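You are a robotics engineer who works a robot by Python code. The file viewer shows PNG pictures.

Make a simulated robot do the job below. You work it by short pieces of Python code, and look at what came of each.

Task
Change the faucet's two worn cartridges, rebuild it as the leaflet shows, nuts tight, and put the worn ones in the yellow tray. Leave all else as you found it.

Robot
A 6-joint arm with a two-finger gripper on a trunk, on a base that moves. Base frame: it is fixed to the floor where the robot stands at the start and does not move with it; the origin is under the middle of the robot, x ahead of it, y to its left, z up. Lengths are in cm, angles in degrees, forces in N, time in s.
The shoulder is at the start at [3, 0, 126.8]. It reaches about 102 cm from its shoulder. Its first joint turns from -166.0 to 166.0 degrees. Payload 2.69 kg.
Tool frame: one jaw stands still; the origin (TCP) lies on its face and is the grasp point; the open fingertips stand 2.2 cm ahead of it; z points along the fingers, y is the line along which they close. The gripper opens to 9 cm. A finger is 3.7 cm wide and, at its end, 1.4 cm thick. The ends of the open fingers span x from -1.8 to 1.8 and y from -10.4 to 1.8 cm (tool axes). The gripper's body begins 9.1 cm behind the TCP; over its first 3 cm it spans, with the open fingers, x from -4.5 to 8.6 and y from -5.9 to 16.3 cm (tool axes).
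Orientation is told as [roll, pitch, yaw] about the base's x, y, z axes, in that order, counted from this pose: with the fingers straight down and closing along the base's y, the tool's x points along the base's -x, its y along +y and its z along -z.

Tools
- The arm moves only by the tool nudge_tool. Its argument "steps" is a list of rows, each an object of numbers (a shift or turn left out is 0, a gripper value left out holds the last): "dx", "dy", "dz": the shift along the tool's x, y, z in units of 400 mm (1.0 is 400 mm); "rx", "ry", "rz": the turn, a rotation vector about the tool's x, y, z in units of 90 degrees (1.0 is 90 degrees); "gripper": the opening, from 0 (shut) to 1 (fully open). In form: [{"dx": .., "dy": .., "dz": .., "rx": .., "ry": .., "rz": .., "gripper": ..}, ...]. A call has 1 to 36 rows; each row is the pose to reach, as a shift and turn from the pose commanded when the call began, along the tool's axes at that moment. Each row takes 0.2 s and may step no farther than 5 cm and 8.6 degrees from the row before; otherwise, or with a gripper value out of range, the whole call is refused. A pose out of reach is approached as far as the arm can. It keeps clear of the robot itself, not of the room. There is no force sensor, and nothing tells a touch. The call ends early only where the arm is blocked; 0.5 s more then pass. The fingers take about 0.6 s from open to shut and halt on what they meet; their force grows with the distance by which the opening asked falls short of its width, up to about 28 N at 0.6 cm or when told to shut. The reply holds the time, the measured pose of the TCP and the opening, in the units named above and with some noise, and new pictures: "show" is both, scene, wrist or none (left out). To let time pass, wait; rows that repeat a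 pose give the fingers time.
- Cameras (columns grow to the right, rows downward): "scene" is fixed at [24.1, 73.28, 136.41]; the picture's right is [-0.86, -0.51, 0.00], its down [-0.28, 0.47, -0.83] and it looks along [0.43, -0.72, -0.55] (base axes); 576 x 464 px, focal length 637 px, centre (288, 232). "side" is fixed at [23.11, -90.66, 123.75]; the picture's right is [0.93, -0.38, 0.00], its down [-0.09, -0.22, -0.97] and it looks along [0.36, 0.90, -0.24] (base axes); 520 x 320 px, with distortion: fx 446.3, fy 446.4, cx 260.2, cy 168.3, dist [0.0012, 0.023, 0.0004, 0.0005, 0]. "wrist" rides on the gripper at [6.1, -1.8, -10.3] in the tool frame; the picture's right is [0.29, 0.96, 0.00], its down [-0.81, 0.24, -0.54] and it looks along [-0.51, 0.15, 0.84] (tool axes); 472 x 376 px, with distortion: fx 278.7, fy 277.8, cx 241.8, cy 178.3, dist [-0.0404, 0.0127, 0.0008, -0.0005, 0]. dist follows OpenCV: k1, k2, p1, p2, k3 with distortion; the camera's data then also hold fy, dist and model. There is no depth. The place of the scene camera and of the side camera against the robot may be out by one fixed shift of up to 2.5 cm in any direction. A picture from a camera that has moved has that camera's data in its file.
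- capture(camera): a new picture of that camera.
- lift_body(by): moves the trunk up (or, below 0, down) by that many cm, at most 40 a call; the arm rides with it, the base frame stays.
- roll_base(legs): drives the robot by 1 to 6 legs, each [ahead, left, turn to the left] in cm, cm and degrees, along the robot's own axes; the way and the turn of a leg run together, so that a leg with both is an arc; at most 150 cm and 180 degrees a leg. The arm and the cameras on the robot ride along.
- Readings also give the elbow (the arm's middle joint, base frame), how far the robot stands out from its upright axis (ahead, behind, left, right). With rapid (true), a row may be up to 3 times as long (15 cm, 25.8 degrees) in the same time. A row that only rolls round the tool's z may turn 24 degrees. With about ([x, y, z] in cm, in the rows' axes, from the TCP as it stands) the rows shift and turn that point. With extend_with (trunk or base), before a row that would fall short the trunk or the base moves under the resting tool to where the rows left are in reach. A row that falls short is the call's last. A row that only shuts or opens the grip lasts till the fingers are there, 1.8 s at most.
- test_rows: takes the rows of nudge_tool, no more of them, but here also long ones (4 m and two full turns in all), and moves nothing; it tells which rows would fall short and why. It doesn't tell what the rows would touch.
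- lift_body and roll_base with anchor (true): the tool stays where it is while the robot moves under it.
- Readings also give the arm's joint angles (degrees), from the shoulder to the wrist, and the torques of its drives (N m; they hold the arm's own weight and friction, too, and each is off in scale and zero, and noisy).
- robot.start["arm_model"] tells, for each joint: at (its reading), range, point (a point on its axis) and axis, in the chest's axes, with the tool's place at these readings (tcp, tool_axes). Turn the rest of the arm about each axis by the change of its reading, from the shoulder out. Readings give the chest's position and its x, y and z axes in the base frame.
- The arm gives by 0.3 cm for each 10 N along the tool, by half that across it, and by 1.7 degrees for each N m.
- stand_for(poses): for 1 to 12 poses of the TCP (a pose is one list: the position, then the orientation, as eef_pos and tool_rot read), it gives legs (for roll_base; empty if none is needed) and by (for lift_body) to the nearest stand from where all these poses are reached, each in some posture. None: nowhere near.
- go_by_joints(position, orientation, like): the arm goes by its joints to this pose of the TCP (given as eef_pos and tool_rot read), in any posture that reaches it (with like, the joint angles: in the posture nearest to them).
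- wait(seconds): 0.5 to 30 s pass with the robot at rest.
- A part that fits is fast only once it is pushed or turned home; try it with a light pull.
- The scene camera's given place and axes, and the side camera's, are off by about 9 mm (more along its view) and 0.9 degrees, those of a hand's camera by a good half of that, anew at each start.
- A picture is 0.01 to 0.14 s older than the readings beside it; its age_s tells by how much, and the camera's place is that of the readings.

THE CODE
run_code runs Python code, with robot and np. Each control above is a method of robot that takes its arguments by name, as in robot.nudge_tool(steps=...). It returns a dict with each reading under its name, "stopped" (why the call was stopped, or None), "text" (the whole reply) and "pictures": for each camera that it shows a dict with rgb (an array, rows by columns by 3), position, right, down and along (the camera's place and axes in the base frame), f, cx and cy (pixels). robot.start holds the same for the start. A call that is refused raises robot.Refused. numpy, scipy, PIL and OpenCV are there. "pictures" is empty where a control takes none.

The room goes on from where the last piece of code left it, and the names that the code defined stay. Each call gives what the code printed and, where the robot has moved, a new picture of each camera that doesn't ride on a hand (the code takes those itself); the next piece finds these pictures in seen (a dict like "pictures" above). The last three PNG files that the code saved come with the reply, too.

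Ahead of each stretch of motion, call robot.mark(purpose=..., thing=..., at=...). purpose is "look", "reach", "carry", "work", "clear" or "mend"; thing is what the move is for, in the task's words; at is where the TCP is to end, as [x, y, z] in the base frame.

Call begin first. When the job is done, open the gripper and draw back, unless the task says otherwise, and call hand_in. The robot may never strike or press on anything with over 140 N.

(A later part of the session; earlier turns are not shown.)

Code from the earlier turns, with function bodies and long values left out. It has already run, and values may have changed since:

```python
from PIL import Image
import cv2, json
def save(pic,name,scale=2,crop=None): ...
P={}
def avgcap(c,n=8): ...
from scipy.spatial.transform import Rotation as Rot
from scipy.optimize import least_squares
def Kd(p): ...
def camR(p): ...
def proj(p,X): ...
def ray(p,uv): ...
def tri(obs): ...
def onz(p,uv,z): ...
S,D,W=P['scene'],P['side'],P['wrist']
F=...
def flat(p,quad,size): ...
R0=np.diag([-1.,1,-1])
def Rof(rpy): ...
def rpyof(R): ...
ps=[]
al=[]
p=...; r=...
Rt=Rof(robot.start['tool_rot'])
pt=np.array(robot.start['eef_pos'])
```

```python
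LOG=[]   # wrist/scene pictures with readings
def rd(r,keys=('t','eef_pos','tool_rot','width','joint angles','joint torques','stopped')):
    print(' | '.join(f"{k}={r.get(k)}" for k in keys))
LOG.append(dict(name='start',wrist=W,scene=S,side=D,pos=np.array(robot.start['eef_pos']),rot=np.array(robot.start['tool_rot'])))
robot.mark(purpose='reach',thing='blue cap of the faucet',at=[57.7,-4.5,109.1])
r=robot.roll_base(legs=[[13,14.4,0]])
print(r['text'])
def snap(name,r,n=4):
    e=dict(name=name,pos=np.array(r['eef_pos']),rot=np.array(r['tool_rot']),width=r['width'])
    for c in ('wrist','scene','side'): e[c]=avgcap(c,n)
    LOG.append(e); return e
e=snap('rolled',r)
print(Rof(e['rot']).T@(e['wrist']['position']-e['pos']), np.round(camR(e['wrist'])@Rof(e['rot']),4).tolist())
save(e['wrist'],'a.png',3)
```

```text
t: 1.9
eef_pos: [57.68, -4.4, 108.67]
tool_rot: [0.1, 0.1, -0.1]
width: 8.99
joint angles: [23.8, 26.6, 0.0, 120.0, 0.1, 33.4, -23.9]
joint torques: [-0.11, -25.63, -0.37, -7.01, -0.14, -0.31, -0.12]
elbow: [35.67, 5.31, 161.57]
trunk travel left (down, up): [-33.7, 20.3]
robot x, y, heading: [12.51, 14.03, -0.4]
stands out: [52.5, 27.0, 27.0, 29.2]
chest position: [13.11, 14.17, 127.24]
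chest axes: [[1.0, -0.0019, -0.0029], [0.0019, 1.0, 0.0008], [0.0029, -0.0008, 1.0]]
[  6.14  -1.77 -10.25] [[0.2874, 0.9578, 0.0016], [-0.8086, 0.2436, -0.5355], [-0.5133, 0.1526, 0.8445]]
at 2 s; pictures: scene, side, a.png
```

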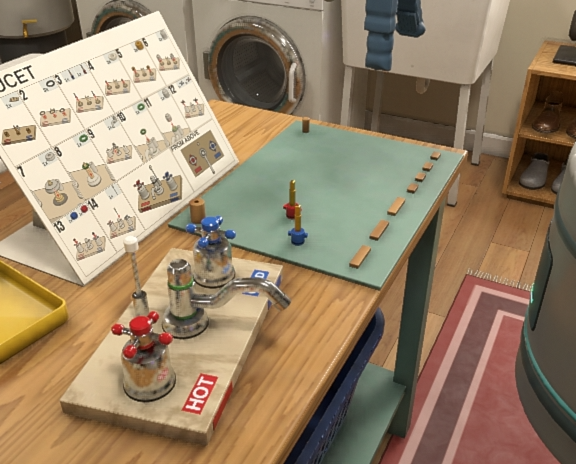

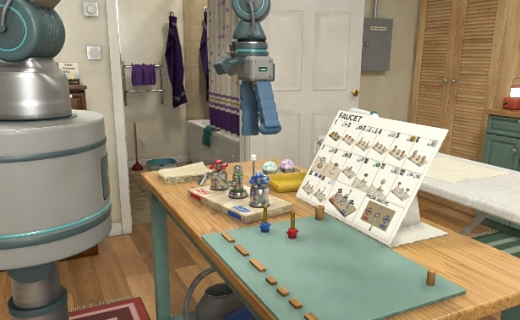

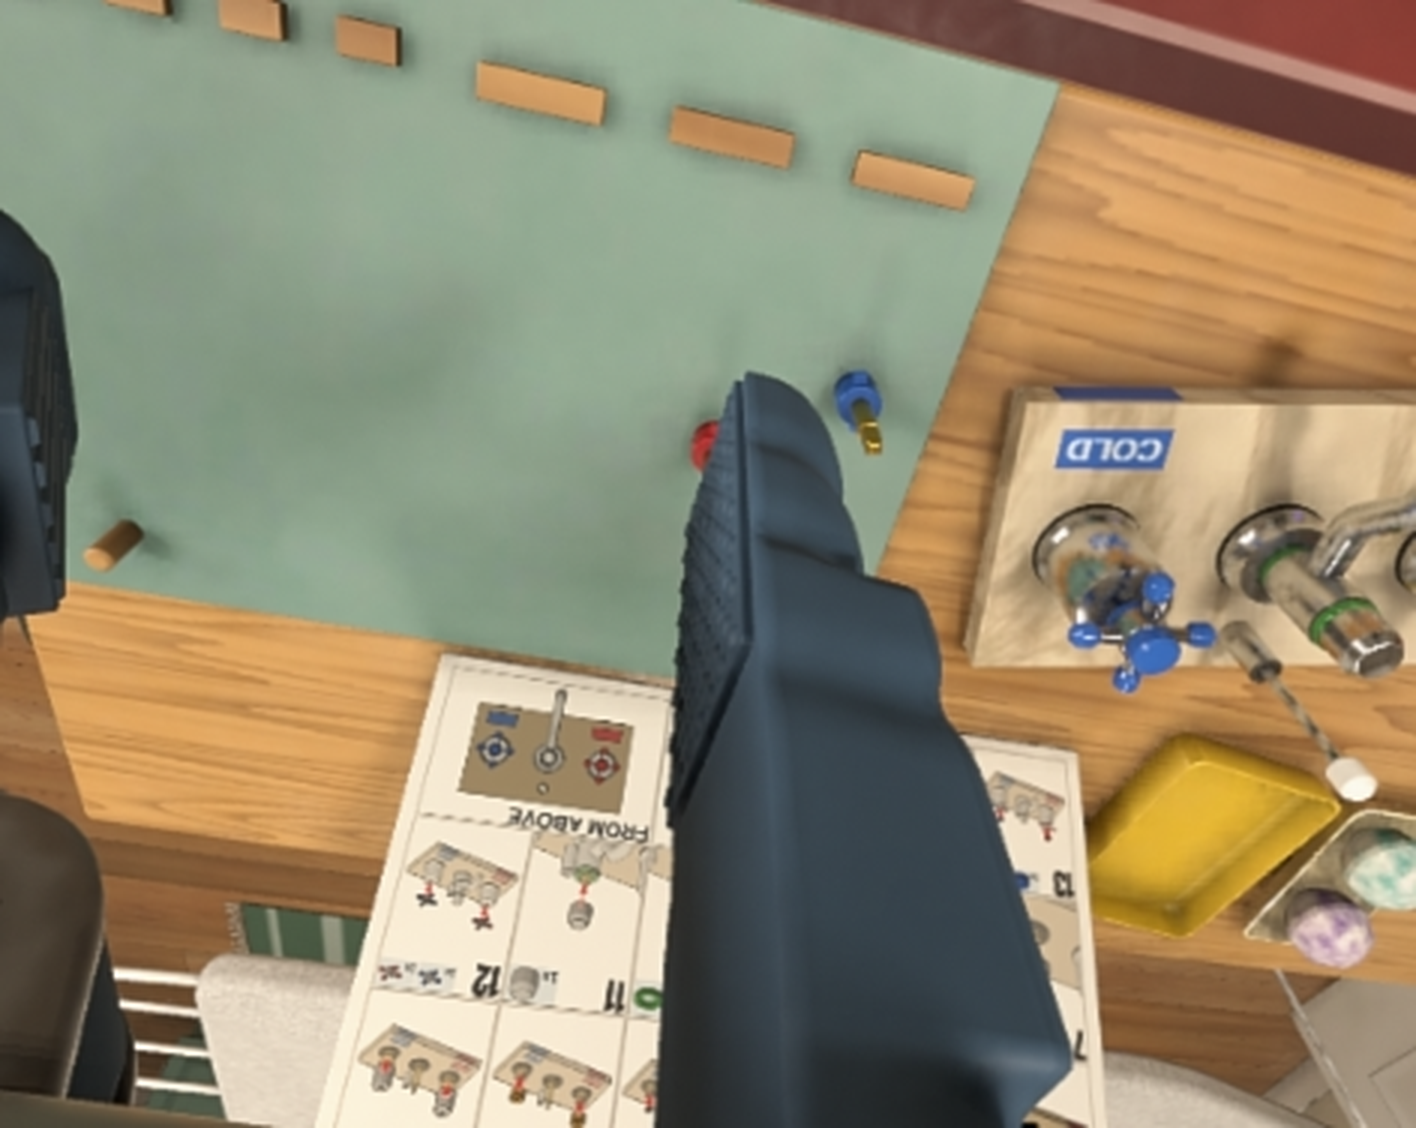

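```python
from PIL import ImageDraw
def grid(pic,name,crop,scale,step=10,pts=None,lines=None,ret=False):
    im=Image.fromarray(pic['rgb']).crop(crop); im=im.resize((int(im.width*scale),int(im.height*scale)),Image.BICUBIC)
    d=ImageDraw.Draw(im)
    if step:
        for x in range((crop[0]//step+1)*step,crop[2],step):
            X=(x-crop[0])*scale; d.line([(X,0),(X,8)],fill=(255,255,0)); d.text((X+2,8),str(x),fill=(255,255,0))
        for y in range((crop[1]//step+1)*step,crop[3],step):
            Y=(y-crop[1])*scale; d.line([(0,Y),(8,Y)],fill=(255,255,0)); d.text((10,Y-4),str(y),fill=(255,255,0))
    if pts is not None:
        for u,v in pts:
            X=(u-crop[0])*scale;Y=(v-crop[1])*scale; d.line([(X-5,Y),(X+5,Y)],fill=(255,0,255)); d.line([(X,Y-5),(X,Y+5)],fill=(255,0,255))
    for L in (lines or []):
        d.line([((u-crop[0])*scale,(v-crop[1])*scale) for u,v in L],fill=(0,255,0))
    if ret: return im
    im.save(name)
W1=e['wrist']
print(tri([(W,(412.5,290)),(W1,(384.3,217.3))]))
print(tri([(W,(394,145.5)),(W1,(353.3,28.5))]))
grid(W1,'a.png',(260,10,472,280),5,20)
grid(W,'b.png',(280,130,472,330),6,20)
grid(S,'c.png',(230,130,470,300),6,20)
```

```text
(array([69.37, 19.14, 90.37]), [0.04, 0.04])
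(array([49.82,  7.91, 80.06]), [0.07, 0.07])
at 2 s; pictures: a.png, b.png, c.png
```

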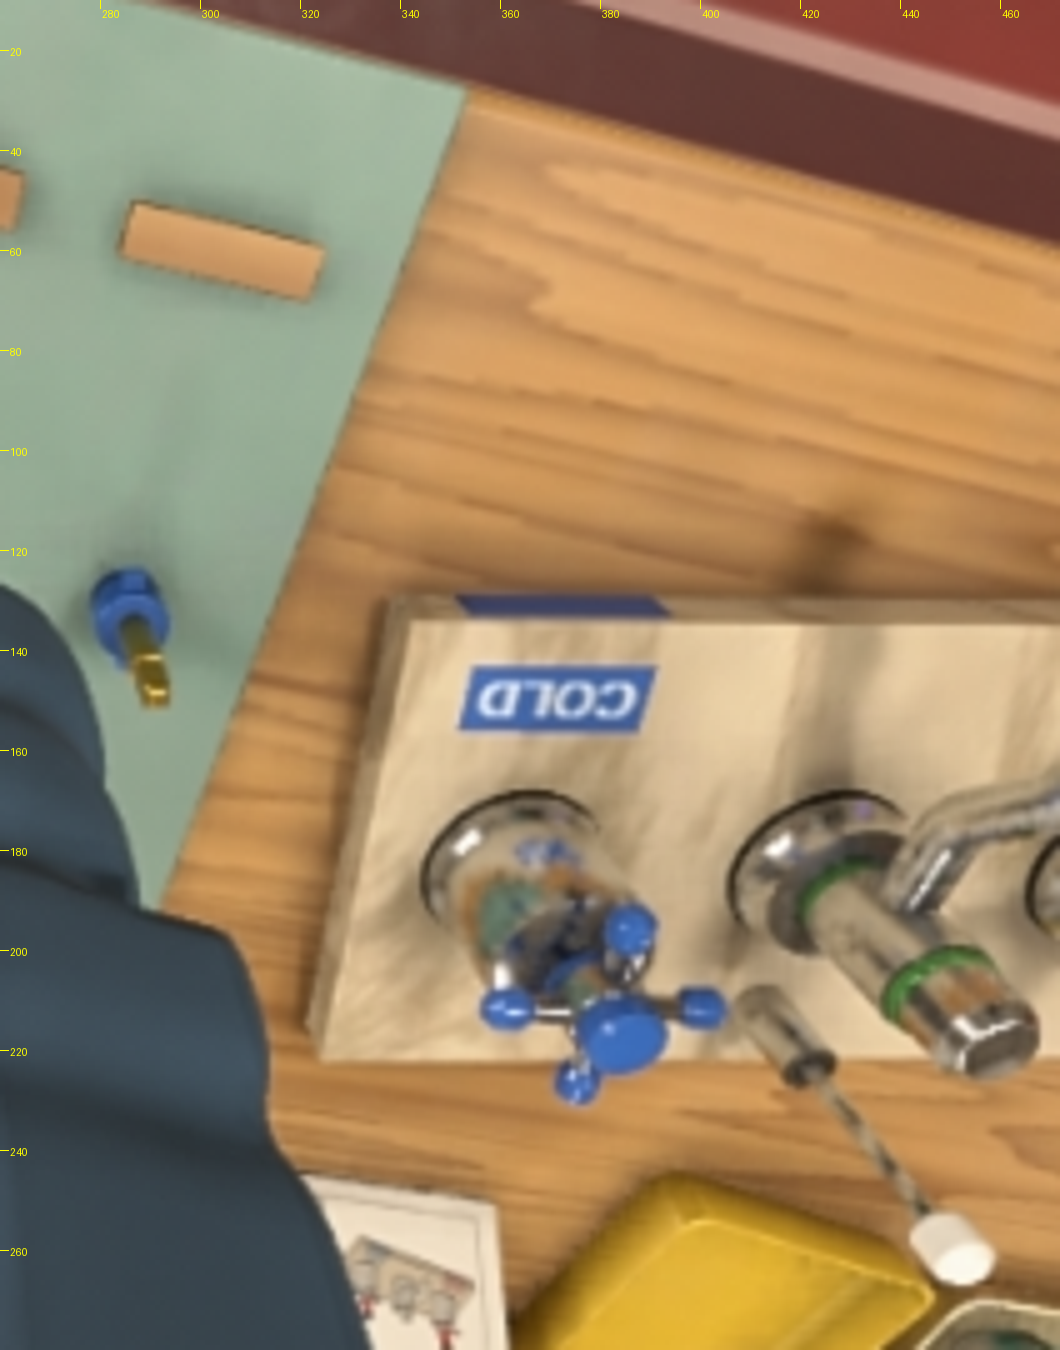

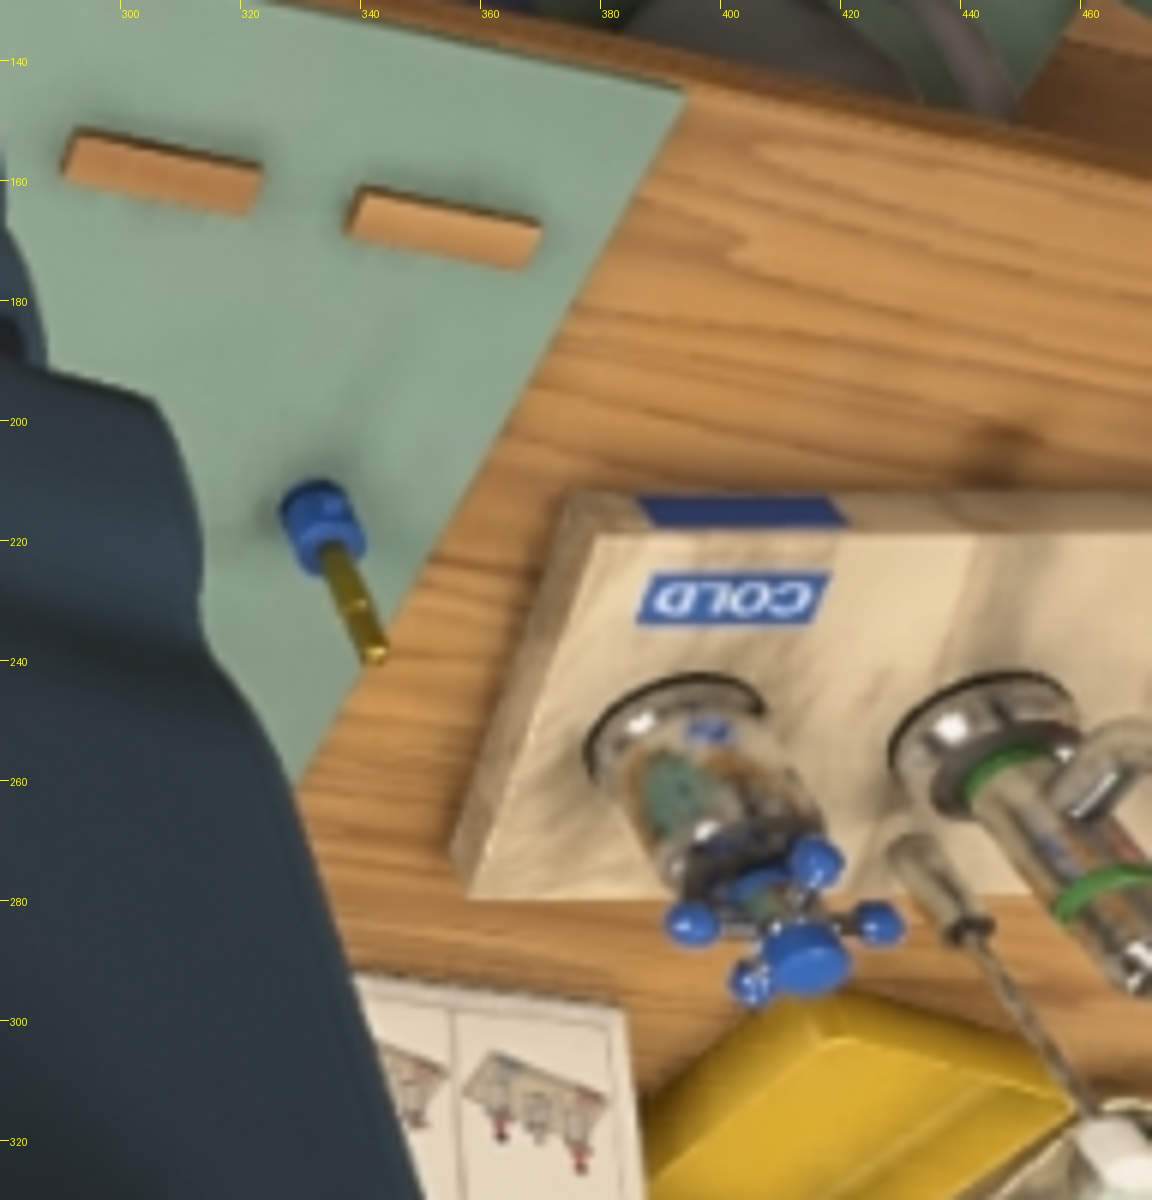

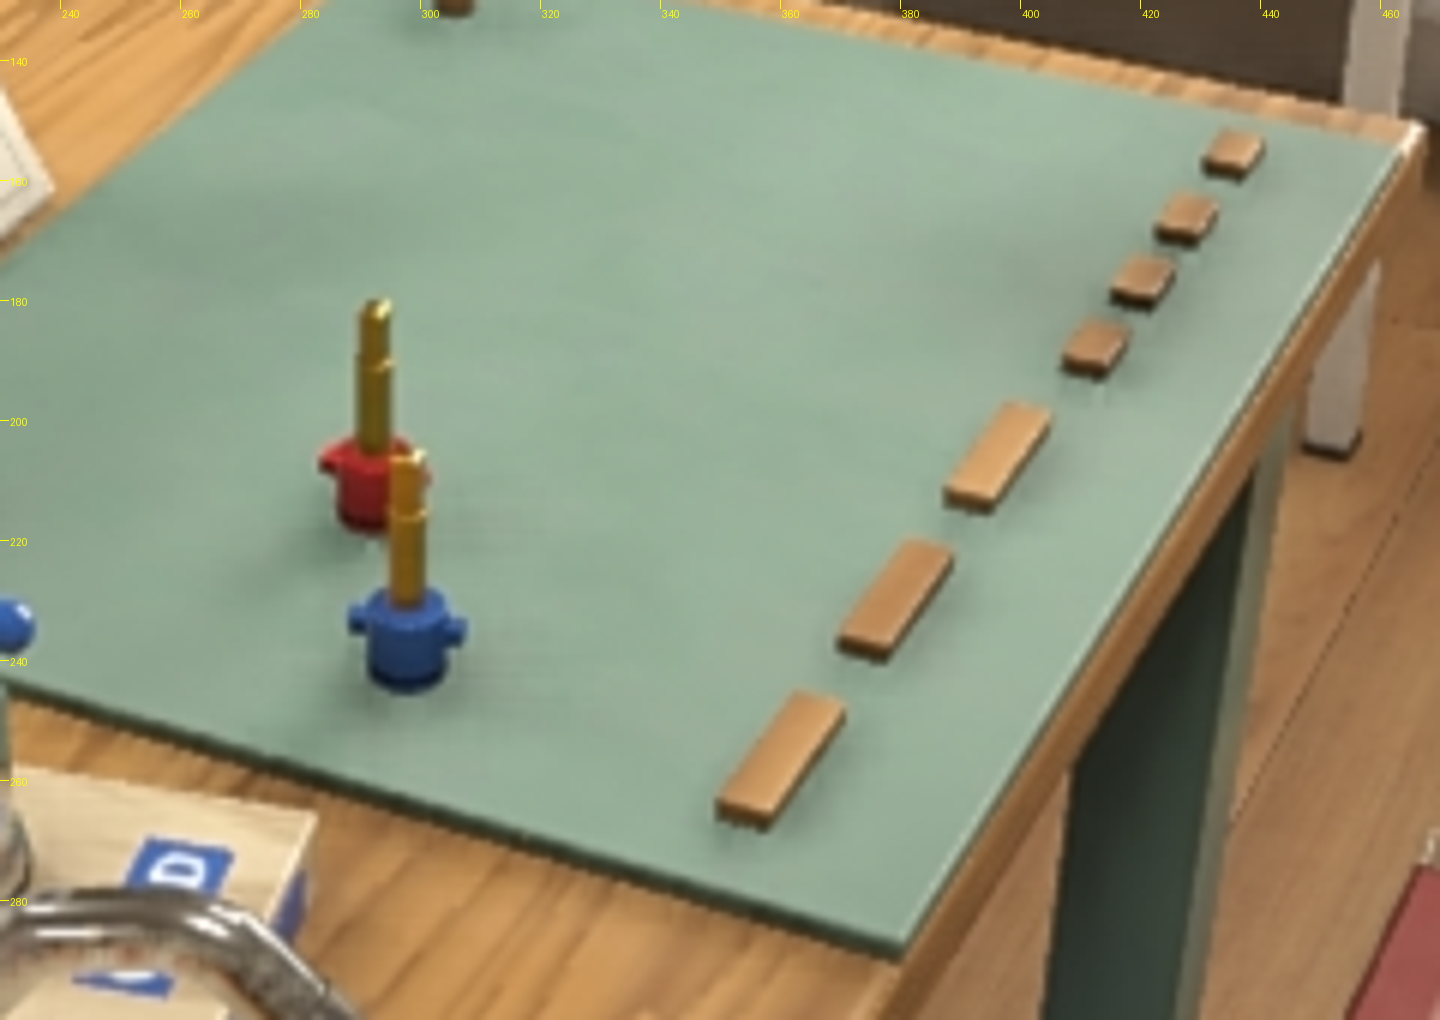

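```python
from scipy.spatial.transform import Slerp
def Ryaw(y): return Rof([0,0,y])
CMD=dict(p=e['pos'].copy(),R=Rof(e['rot']),g=1.0)
HE=[]
LAST={}
def send(poses,show=None,**kw):
    """poses: list of (p,R,g) absolute in commanded coordinates"""
    r=None
    for i in range(0,len(poses),36):
        ch=poses[i:i+36]; rows=[]
        for p,R,g in ch:
            d=CMD['R'].T@(p-CMD['p'])/40.; w=Rot.from_matrix(CMD['R'].T@R).as_rotvec(degrees=True)/90.
            rows.append(dict(dx=float(d[0]),dy=float(d[1]),dz=float(d[2]),rx=float(w[0]),ry=float(w[1]),rz=float(w[2]),gripper=float(np.clip(g,0,1))))
        r=robot.nudge_tool(steps=rows,**kw)
        CMD.update(p=ch[-1][0].copy(),R=ch[-1][1].copy(),g=ch[-1][2]); LAST['r']=r
        if r['stopped']: print('STOPPED',r['text']); break
    return r
def seg(p0,R0_,g0,p1,R1,g1,v=4.0,w=8.0,n=None,ease=True):
    ang=np.degrees(Rot.from_matrix(R0_.T@R1).magnitude()); L=np.linalg.norm(p1-p0)
    sl=Slerp([0,1],Rot.from_matrix([R0_,R1]))
    if n is None: n=max(1,int(np.ceil(max(L/v,ang/w)*(1.25 if ease else 1))))
    ts=np.arange(1,n+1)/n
    if ease: ts=0.5*ts+0.5*(3*ts**2-2*ts**3)
    return [(p0+(p1-p0)*t,sl(min(t,1)).as_matrix(),g0+(g1-g0)*t) for t in ts]
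def line(p,yaw=None,g=None,R=None,**k):
    R1=R if R is not None else (CMD['R'] if yaw is None else Ryaw(yaw))
    return send(seg(CMD['p'],CMD['R'],CMD['g'],np.array(p,float),R1,CMD['g'] if g is None else g/9.,**k))
def snap(name,r=None,n=4,cams=('wrist','scene','side')):
    r=r or LAST['r']
    e=dict(name=name,pos=np.array(r['eef_pos']),rot=np.array(r['tool_rot']),width=r['width'],cmd=(CMD['p'].copy(),CMD['R'].copy()),tq=r['joint torques'],q=r['joint angles'])
    for c in cams: e[c]=avgcap(c,n)
    Rt=Rof(e['rot']); he=(Rt.T@(e['wrist']['position']-e['pos']),camR(e['wrist'])@Rt); HE.append(he)
    LOG.append(e); return e
robot.mark(purpose='reach',thing='blue cap of the faucet',at=[69.9,20.2,92.0])
r=line([65.5,12.5,102],yaw=-15,g=6.0); rd(r); e=snap('in1'); print(CMD['p'],HE[-1][0],e['wrist']['position'])
save(e['wrist'],'a.png',3)
```

```text
t=3.8 | eef_pos=[65.5, 12.85, 102.21] | tool_rot=[-0.3, 0.0, -15.2] | width=5.96 | joint angles=[1.4, 37.5, 0.0, 113.5, -0.6, 28.9, 14.2] | joint torques=[-0.54, -30.07, -0.49, -6.64, -0.02, -0.33, -0.23] | stopped=None
[ 65.5  12.5 102. ] [  6.05  -1.99 -10.17] [ 59.15  12.57 112.39]
at 4 s; pictures: scene, side, a.png
```

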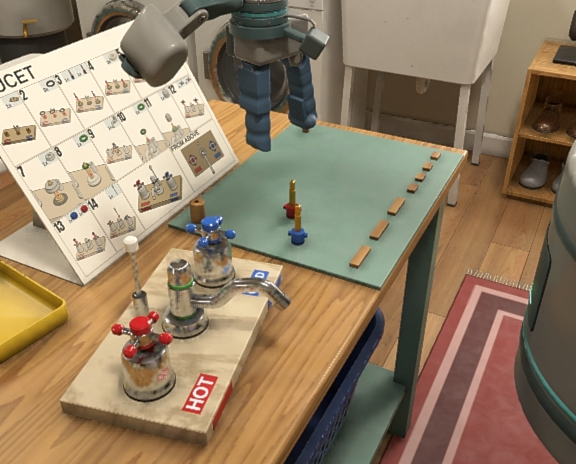

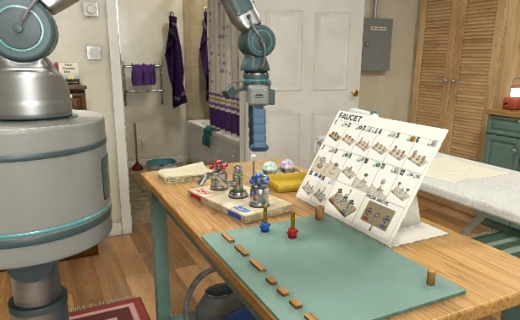

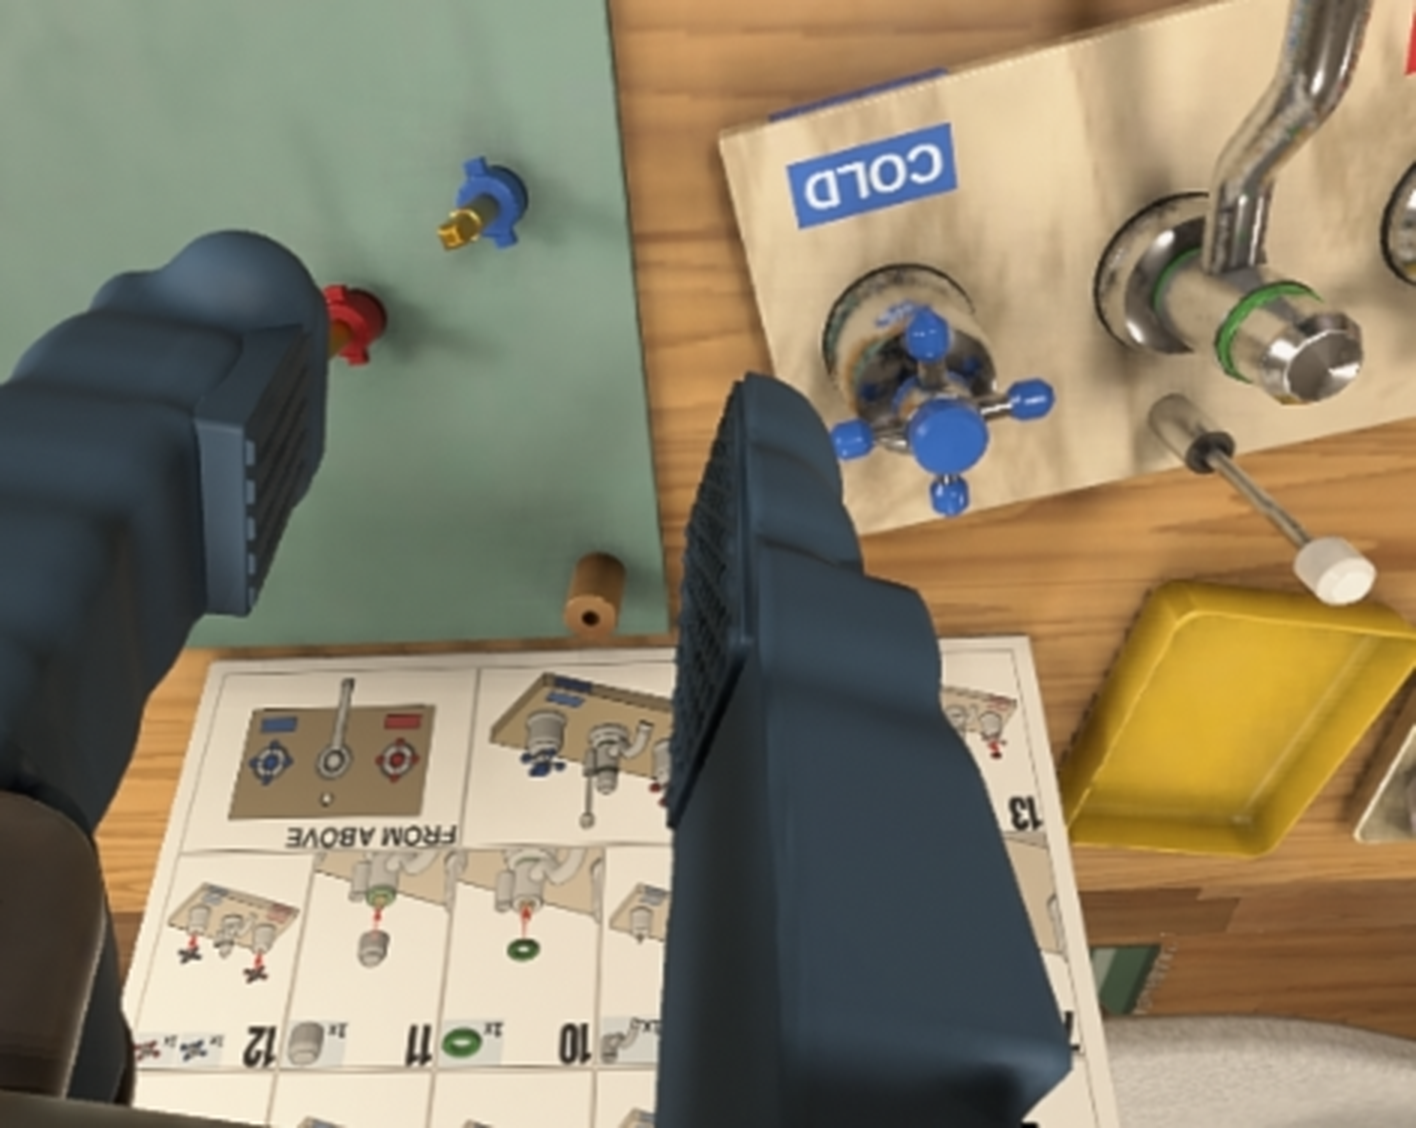

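```python
W2=e['wrist'];S2=e['scene']
grid(W2,'a.png',(230,20,380,190),8,10)
grid(S2,'b.png',(170,200,290,310),10,10)
grid(S2,'c.png',(110,0,340,160),6,10)
```

```text
at 4 s; pictures: a.png, b.png, c.png
```

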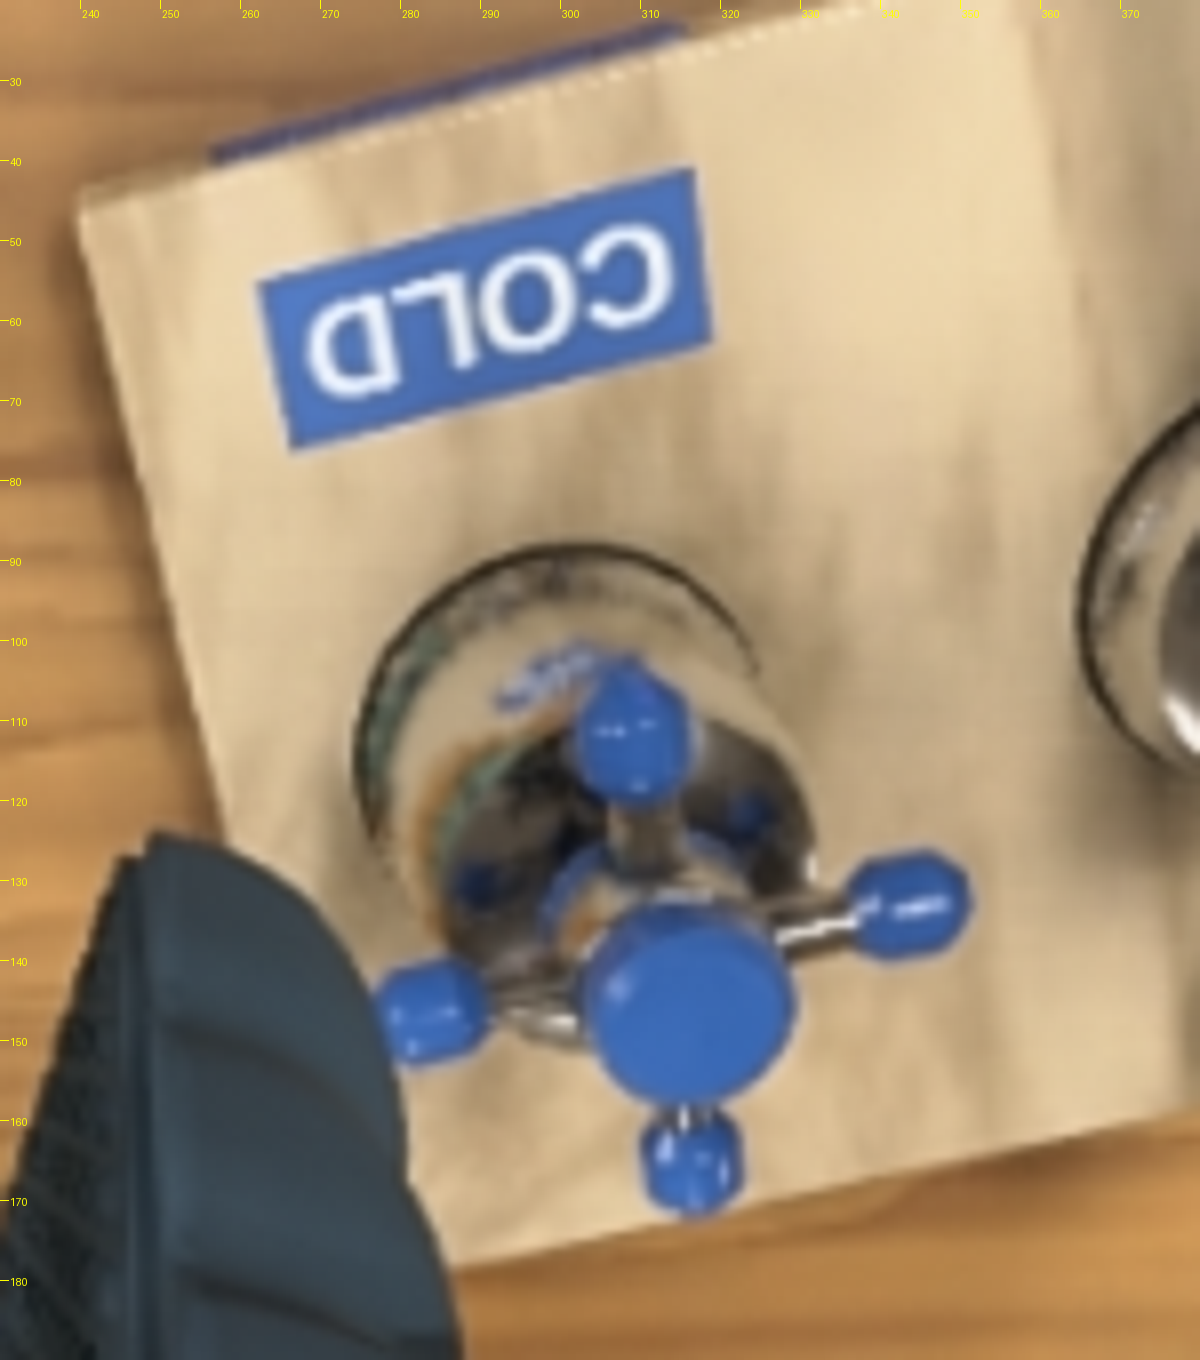

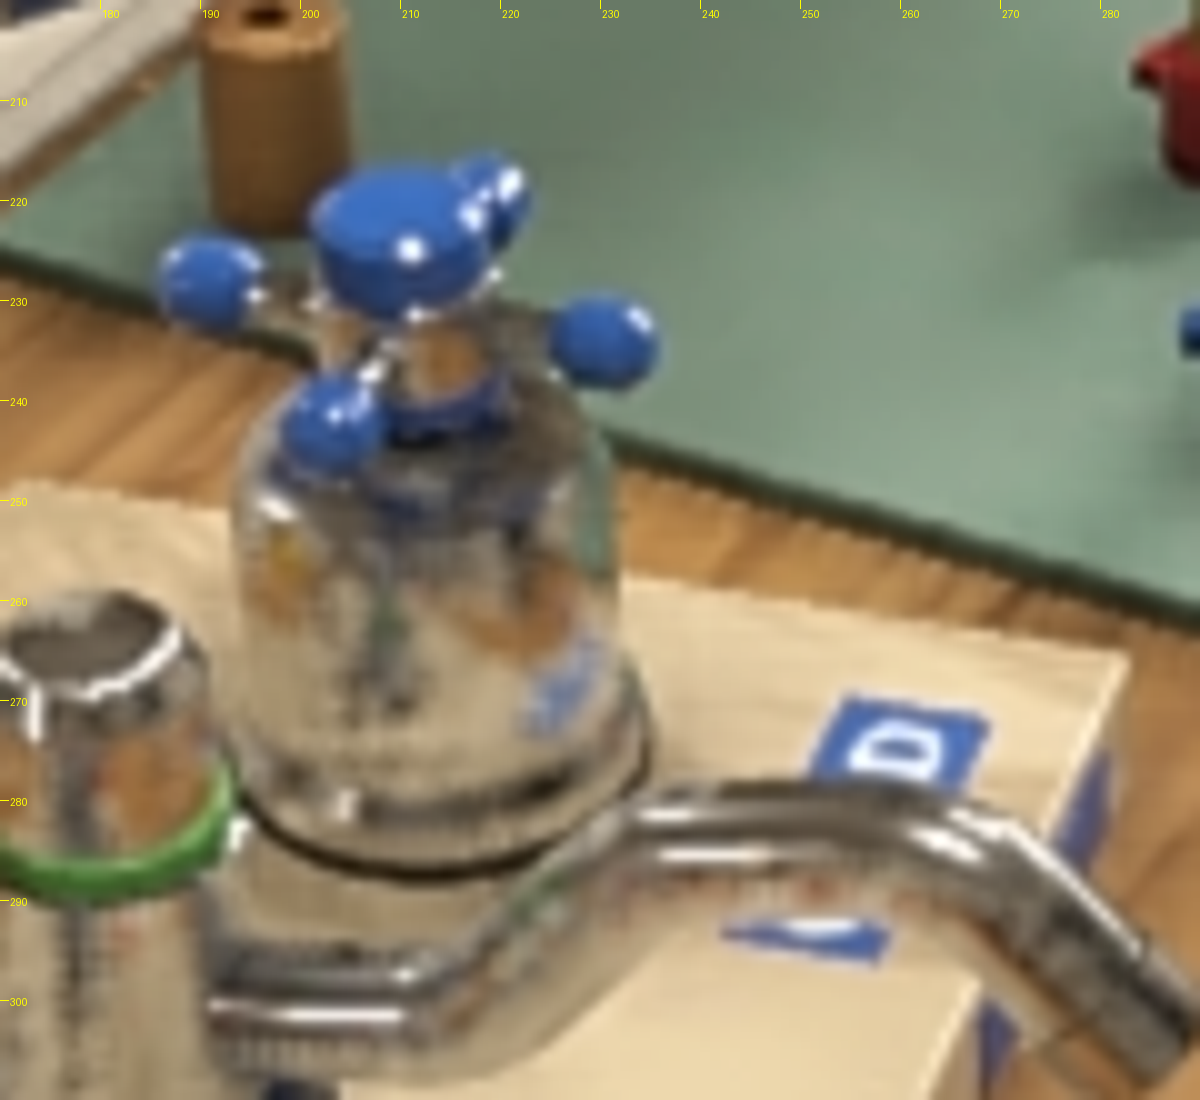

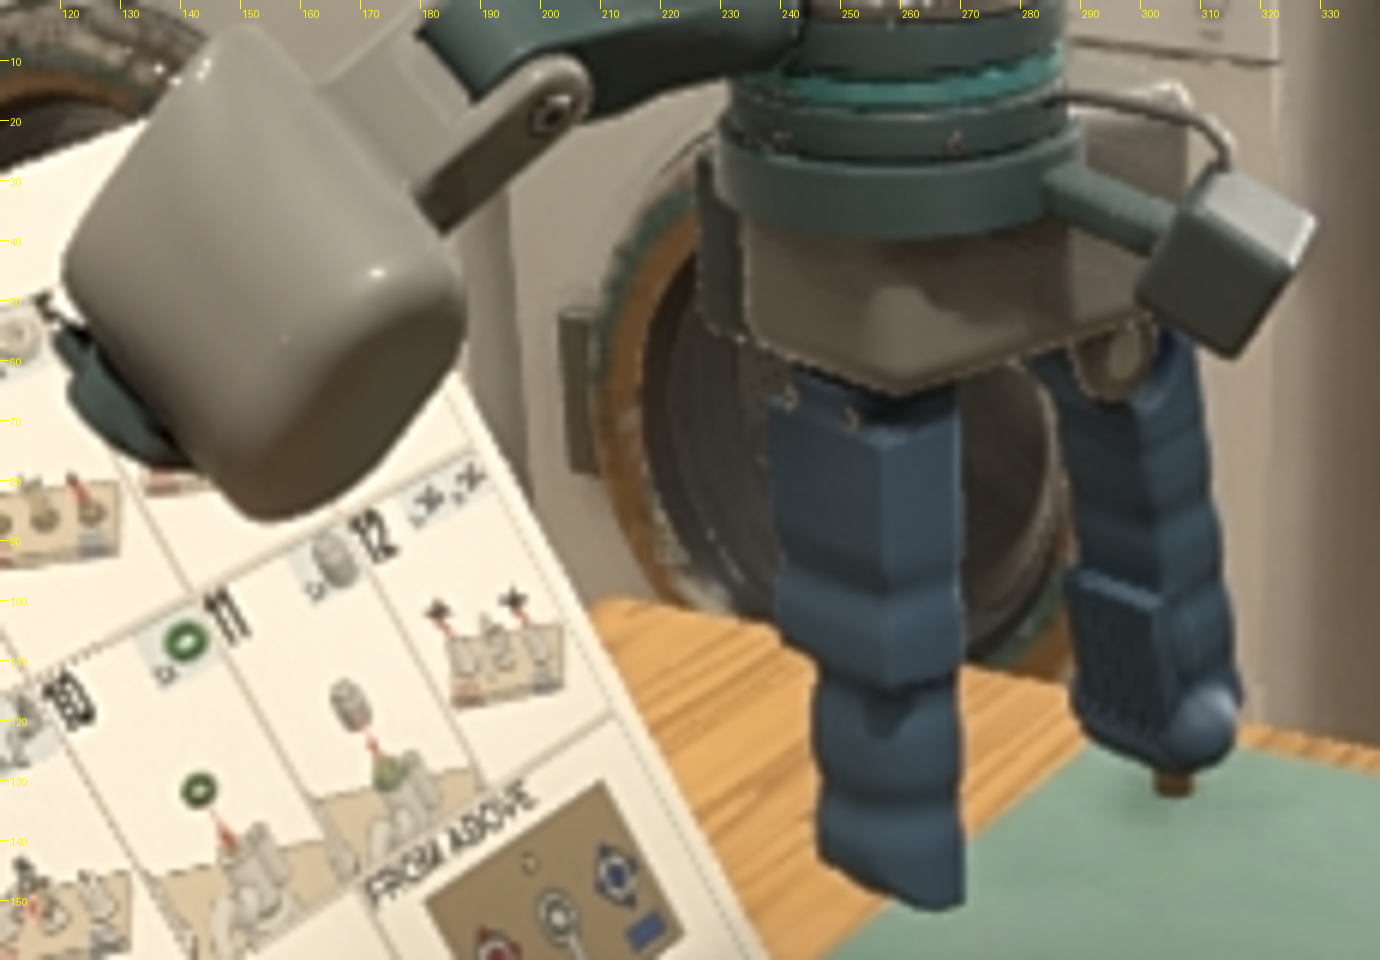

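```python
OBS={
'W':dict(A=(388.7,225.5),B=(418.5,225.5),C=(415.3,234.2),Dd=(386,234.3),FR=(379.7,218.8),BR=(358,279.5),mat=(394.3,145.3),bf=(416,273.7),bm=(395.3,284),bp=(426.5,284),bb=(405.5,293.8),cap=(414.7,290.3),s1=(354.1,168.5),s2=(307.3,159.2),nb=(342.5,239.2),s4=(213.2,137.2),s5=(183.3,131.4),s6=(152.7,125.4),s7=(118.3,118.8),post2=(119.8,254.5)),
'W1':dict(A=(354.4,143.2),B=(391.6,143.2),C=(388.2,156.2),Dd=(351.6,156),FR=(342.2,134),BR=(324.2,222),mat=(353.4,27.8),bf=(386.2,195.8),bm=(361.4,211.8),bp=(400.4,211.6),bb=(375.4,226.4),cap=(385.2,217.6),s1=(304.5,60.5),s2=(244.3,45.7),s3=(180.3,31.3),s4=(122.5,13.7),nb=(291,149.2),post2=(33,186),knob=(452.2,262.3),LR=(146.7,218.3),LL=(359.3,251),sp=(460,221)),
'W2':dict(A=(262,55.4),B=(316.8,40.8),C=(319.1,62.8),Dd=(266.4,76.5),FR=(239.8,46.5),bf=(309.4,112.1),bm=(283.9,146.6),bp=(343.6,133.1),bb=(316.5,165.3),cap=(316.5,146.9),nb=(149.8,78.7),post1=(196.8,206),knob=(449.3,193.3),LR=(70,220.3),LL=(343,212),sp=(441,122.5)),
'S':dict(A=(269,271.7),Dd=(254.3,269.5),B=(258,296.4),C=(242,293.6),FR=(282.8,265.7),BR=(171.5,248.2),bf=(230.4,234.3),bb=(191.1,228.3),bp=(203.3,242.4),bm=(218.7,220),cap=(209.7,221),mat=(380.3,287.2),s1=(360.3,255.3),s2=(379.5,229),s3=(396.3,205),s4=(412.7,187),s5=(420.5,176),s6=(428,165.5),s7=(435.7,154.8),nb=(298,206.2),post1=(196.6,201.6),post2=(306,118.5),knob=(130.6,239.5),LR=(238.8,161.3),LL=(83.5,284),sp=(179,264),rcap=(140,323.6),nr=(292.5,180.7)),
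'D':dict(cap=(259.6,176),knob=(253.6,155),nb=(265.2,206),nr=(293,212),rcap=(218.6,161),mat=(201.8,235.6),post2=(431.2,270.3),post1=(319.6,206.5),FR=(244.5,215.5),BR=(292.6,204.6),s1=(228,237),s2=(241.7,249.5),s3=(257.7,264.5),s4=(271.4,279.6),s5=(283,290.6),s6=(295.8,302.6),LL=(296,196.5),LR=(390,246),sp=(238,165.7))}
PIC=dict(W=W,W1=W1,W2=W2,S=S,D=D)
def adj(p,w,t):
    q=dict(p); R=camR(p); q['position']=np.array(p['position'])+R.T@t; R2=Rot.from_rotvec(w,degrees=True).as_matrix()@R
    q['right'],q['down'],q['along']=R2; return q
def BA(OBS,PIC,sig_t=0.05,sig_r=0.08,verbose=True):
    names=sorted({k for o in OBS.values() for k in o if sum(k in oo for oo in OBS.values())>1}); ws=[k for k in OBS if k not in('S','D')]
    X0=np.array([tri([(PIC[c],OBS[c][k]) for c in OBS if k in OBS[c]])[0] for k in names])
    def cams(x):
        C={'S':adj(PIC['S'],x[0:3],x[3:6]),'D':adj(PIC['D'],x[6:9],x[9:12])}
        for i,k in enumerate(ws): C[k]=adj(PIC[k],x[12:15]+x[18+6*i:21+6*i],x[15:18]+x[21+6*i:24+6*i])
        return C
    n0=18+6*len(ws)
    def f(x):
        C=cams(x); X=x[n0:].reshape(-1,3); out=[]
        for c in OBS:
            ks=[k for k in OBS[c] if k in names]; out.append(((proj(C[c],X[[names.index(k) for k in ks]])-np.array([OBS[c][k] for k in ks]))/0.35).ravel())
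        out+= [x[0:3]/0.7,x[3:6]/1.8,x[6:9]/0.7,x[9:12]/1.8,x[12:15]/0.4,x[15:18]/0.35]
        for i in range(len(ws)): out+=[x[18+6*i:21+6*i]/sig_r,x[21+6*i:24+6*i]/sig_t]
        return np.concatenate(out)
    s=least_squares(f,np.r_[np.zeros(n0),X0.ravel()],loss='soft_l1'); x=s.x; C=cams(x); X=dict(zip(names,x[n0:].reshape(-1,3)))
    if verbose:
        print('S',x[:6],'D',x[6:12],'HE',x[12:18]); 
        for i,k in enumerate(ws): print(k,x[18+6*i:24+6*i])
        for k in names: print(k,X[k],{c:round(float(np.linalg.norm(proj(C[c],X[k])[0]-OBS[c][k])),1) for c in OBS if k in OBS[c]})
    return C,X,x
C,X,xx=BA(OBS,PIC)
```

```text
S [ 0.16  0.09  0.29 -1.03  0.74  1.36] D [ 0.07 -0.22 -0.03  1.41  1.57  1.89] HE [ 0.02 -0.03 -0.33 -0.06 -0.11 -0.22]
W [-0.03  0.1  -0.01  0.   -0.    0.01]
W1 [ 0.03  0.01 -0.13 -0.01  0.01 -0.02]
W2 [ 0.   -0.14  0.12  0.01 -0.01  0.01]
A [63.39 14.64 82.07] {'W': 0.2, 'W1': 0.1, 'W2': 0.2, 'S': 0.4}
B [61.82 19.95 82.12] {'W': 0.4, 'W1': 0.3, 'W2': 0.3, 'S': 0.4}
BR [78.67 17.03 81.88] {'W': 0.2, 'W1': 0.2, 'S': 0.1, 'D': 0.9}
C [63.86 20.57 82.18] {'W': 0.2, 'W1': 0.4, 'W2': 0.4, 'S': 0.1}
Dd [65.43 15.25 82.08] {'W': 0.5, 'W1': 0.2, 'W2': 0.3, 'S': 0.2}
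FR [62.6  12.34 81.94] {'W': 0.2, 'W1': 0.4, 'W2': 0.1, 'S': 0.2, 'D': 1.2}
LL [85.15 28.27 80.16] {'W1': 0.4, 'W2': 0.2, 'S': 0.4, 'D': 0.7}
LR [ 88.1  -13.53  80.01] {'W1': 0.6, 'W2': 0.6, 'S': 0.2, 'D': 0.3}
bb [72.02 19.98 89.28] {'W': 0.2, 'W1': 0.2, 'W2': 0.0, 'S': 0.2}
bf [66.78 18.48 89.27] {'W': 0.1, 'W1': 0.1, 'W2': 0.1, 'S': 0.1}
bm [70.1  16.59 89.32] {'W': 0.2, 'W1': 0.3, 'W2': 0.4, 'S': 0.4}
bp [68.58 21.85 89.36] {'W': 0.1, 'W1': 0.0, 'W2': 0.1, 'S': 0.1}
cap [69.4  19.23 90.63] {'W': 0.5, 'W1': 0.5, 'W2': 0.2, 'S': 1.4, 'D': 1.0}
knob [72.07 30.46 93.53] {'W1': 1.1, 'W2': 0.3, 'S': 0.3, 'D': 0.7}
mat [49.7   7.83 80.39] {'W': 0.5, 'W1': 0.3, 'S': 0.2, 'D': 0.5}
nb [64.85  4.41 86.9 ] {'W': 0.1, 'W1': 0.3, 'W2': 0.3, 'S': 0.6, 'D': 0.3}
nr [69.37 -1.6  86.87] {'S': 0.1, 'D': 0.2}
post1 [81.57  7.17 83.83] {'W2': 0.2, 'S': 0.2, 'D': 0.2}
post2 [ 83.65 -31.02  83.06] {'W': 1.0, 'W1': 0.2, 'S': 0.1, 'D': 0.0}
rcap [63.72 38.68 90.86] {'S': 0.0, 'D': 0.1}
s1 [54.96  3.33 81.02] {'W': 0.1, 'W1': 0.1, 'S': 0.2, 'D': 0.3}
s2 [55.49 -4.58 81.  ] {'W': 0.2, 'W1': 0.2, 'S': 0.0, 'D': 0.0}
s3 [ 56.07 -12.56  80.98] {'W1': 0.0, 'S': 0.2, 'D': 0.2}
s4 [ 56.04 -19.53  81.  ] {'W': 0.3, 'W1': 0.2, 'S': 0.1, 'D': 0.1}
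s5 [ 56.35 -24.02  80.98] {'W': 0.0, 'S': 0.0, 'D': 0.0}
s6 [ 56.66 -28.49  80.97] {'W': 0.1, 'S': 0.1, 'D': 0.1}
s7 [ 57.   -33.4   80.97] {'W': 0.2, 'S': 0.2}
sp [66.6  28.89 91.26] {'W1': 0.4, 'W2': 0.1, 'S': 0.8, 'D': 0.2}
at 4 s; pictures: none, as the robot has not moved
```

```python
SC=C['S'];DC=C['D'];HEc=xx[12:18].copy()
def fixS(p): q=dict(SC); q['rgb']=p['rgb']; return q
def fixD(p): q=dict(DC); q['rgb']=p['rgb']; return q
def fixW(p): return adj(p,HEc[:3],HEc[3:])
HEp=np.array([6.1,-1.8,-10.27]); HER=np.array([[0.2870,0.9579,0.0005],[-0.8086,0.2426,-0.5360],[-0.5135,0.1532,0.8443]]); u,s_,vt=np.linalg.svd(HER); HER=u@vt
def toolpose(p):
    R=HER.T@camR(p); R=R.T; return np.array(p['position'])-R@HEp,R
def now():
    return toolpose(robot.capture(camera='wrist')['pictures']['wrist'])
def tcp(axis,ztip,yaw,r,x0=0.):
    R=Ryaw(yaw); p=np.array([axis[0],axis[1],ztip+2.2])-R@np.array([x0,-r,0]); return p
def rep(tag=''):
    p,R=now(); print(tag,'tool',p,rpyof(R),'cmd',CMD['p'],rpyof(CMD['R']),'diff',p-CMD['p'],'w',LAST['r']['width'],'tq',LAST['r']['joint torques']); return p,R
rep()
AB=np.array([69.37,19.23])
r=line(tcp(AB,92.6,-29,1.4)-[0,0.2,0.1],yaw=-29,g=3.2); rd(r); e=snap('abovecap'); rep(); print(HE[-1])
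save(e['wrist'],'a.png',3); grid(e['scene'],'b.png',(160,130,290,290),8,10); grid(e['side'],'c.png',(220,120,300,210),10,10)
```

```text
tool [ 65.51  12.65 102.12] [ -0.29  -0.09 -15.22] cmd [ 65.5  12.5 102. ] [  0.   0. -15.] diff [0.01 0.15 0.12] w 5.96 tq [-0.54, -30.07, -0.49, -6.64, -0.02, -0.33, -0.23]
t=5.7 | eef_pos=[69.66, 20.29, 94.73] | tool_rot=[0.0, 0.0, -29.0] | width=3.19 | joint angles=[-6.5, 49.9, 0.0, 103.3, 0.0, 26.6, 35.4] | joint torques=[-0.84, -33.16, -0.44, -6.37, -0.01, -0.4, -0.23] | stopped=None
 tool [69.68 20.3  94.66] [  0.11  -0.05 -28.89] cmd [70.05 20.25 94.7 ] [  0.   0. -29.] diff [-0.37  0.05 -0.04] w 3.19 tq [-0.84, -33.16, -0.44, -6.37, -0.01, -0.4, -0.23]
(array([  6.1 ,  -1.81, -10.19]), array([[ 0.29,  0.96, -0.  ],
       [-0.81,  0.24, -0.54],
       [-0.51,  0.16,  0.84]]))
at 6 s; pictures: scene, side, a.png, b.png, c.png
```

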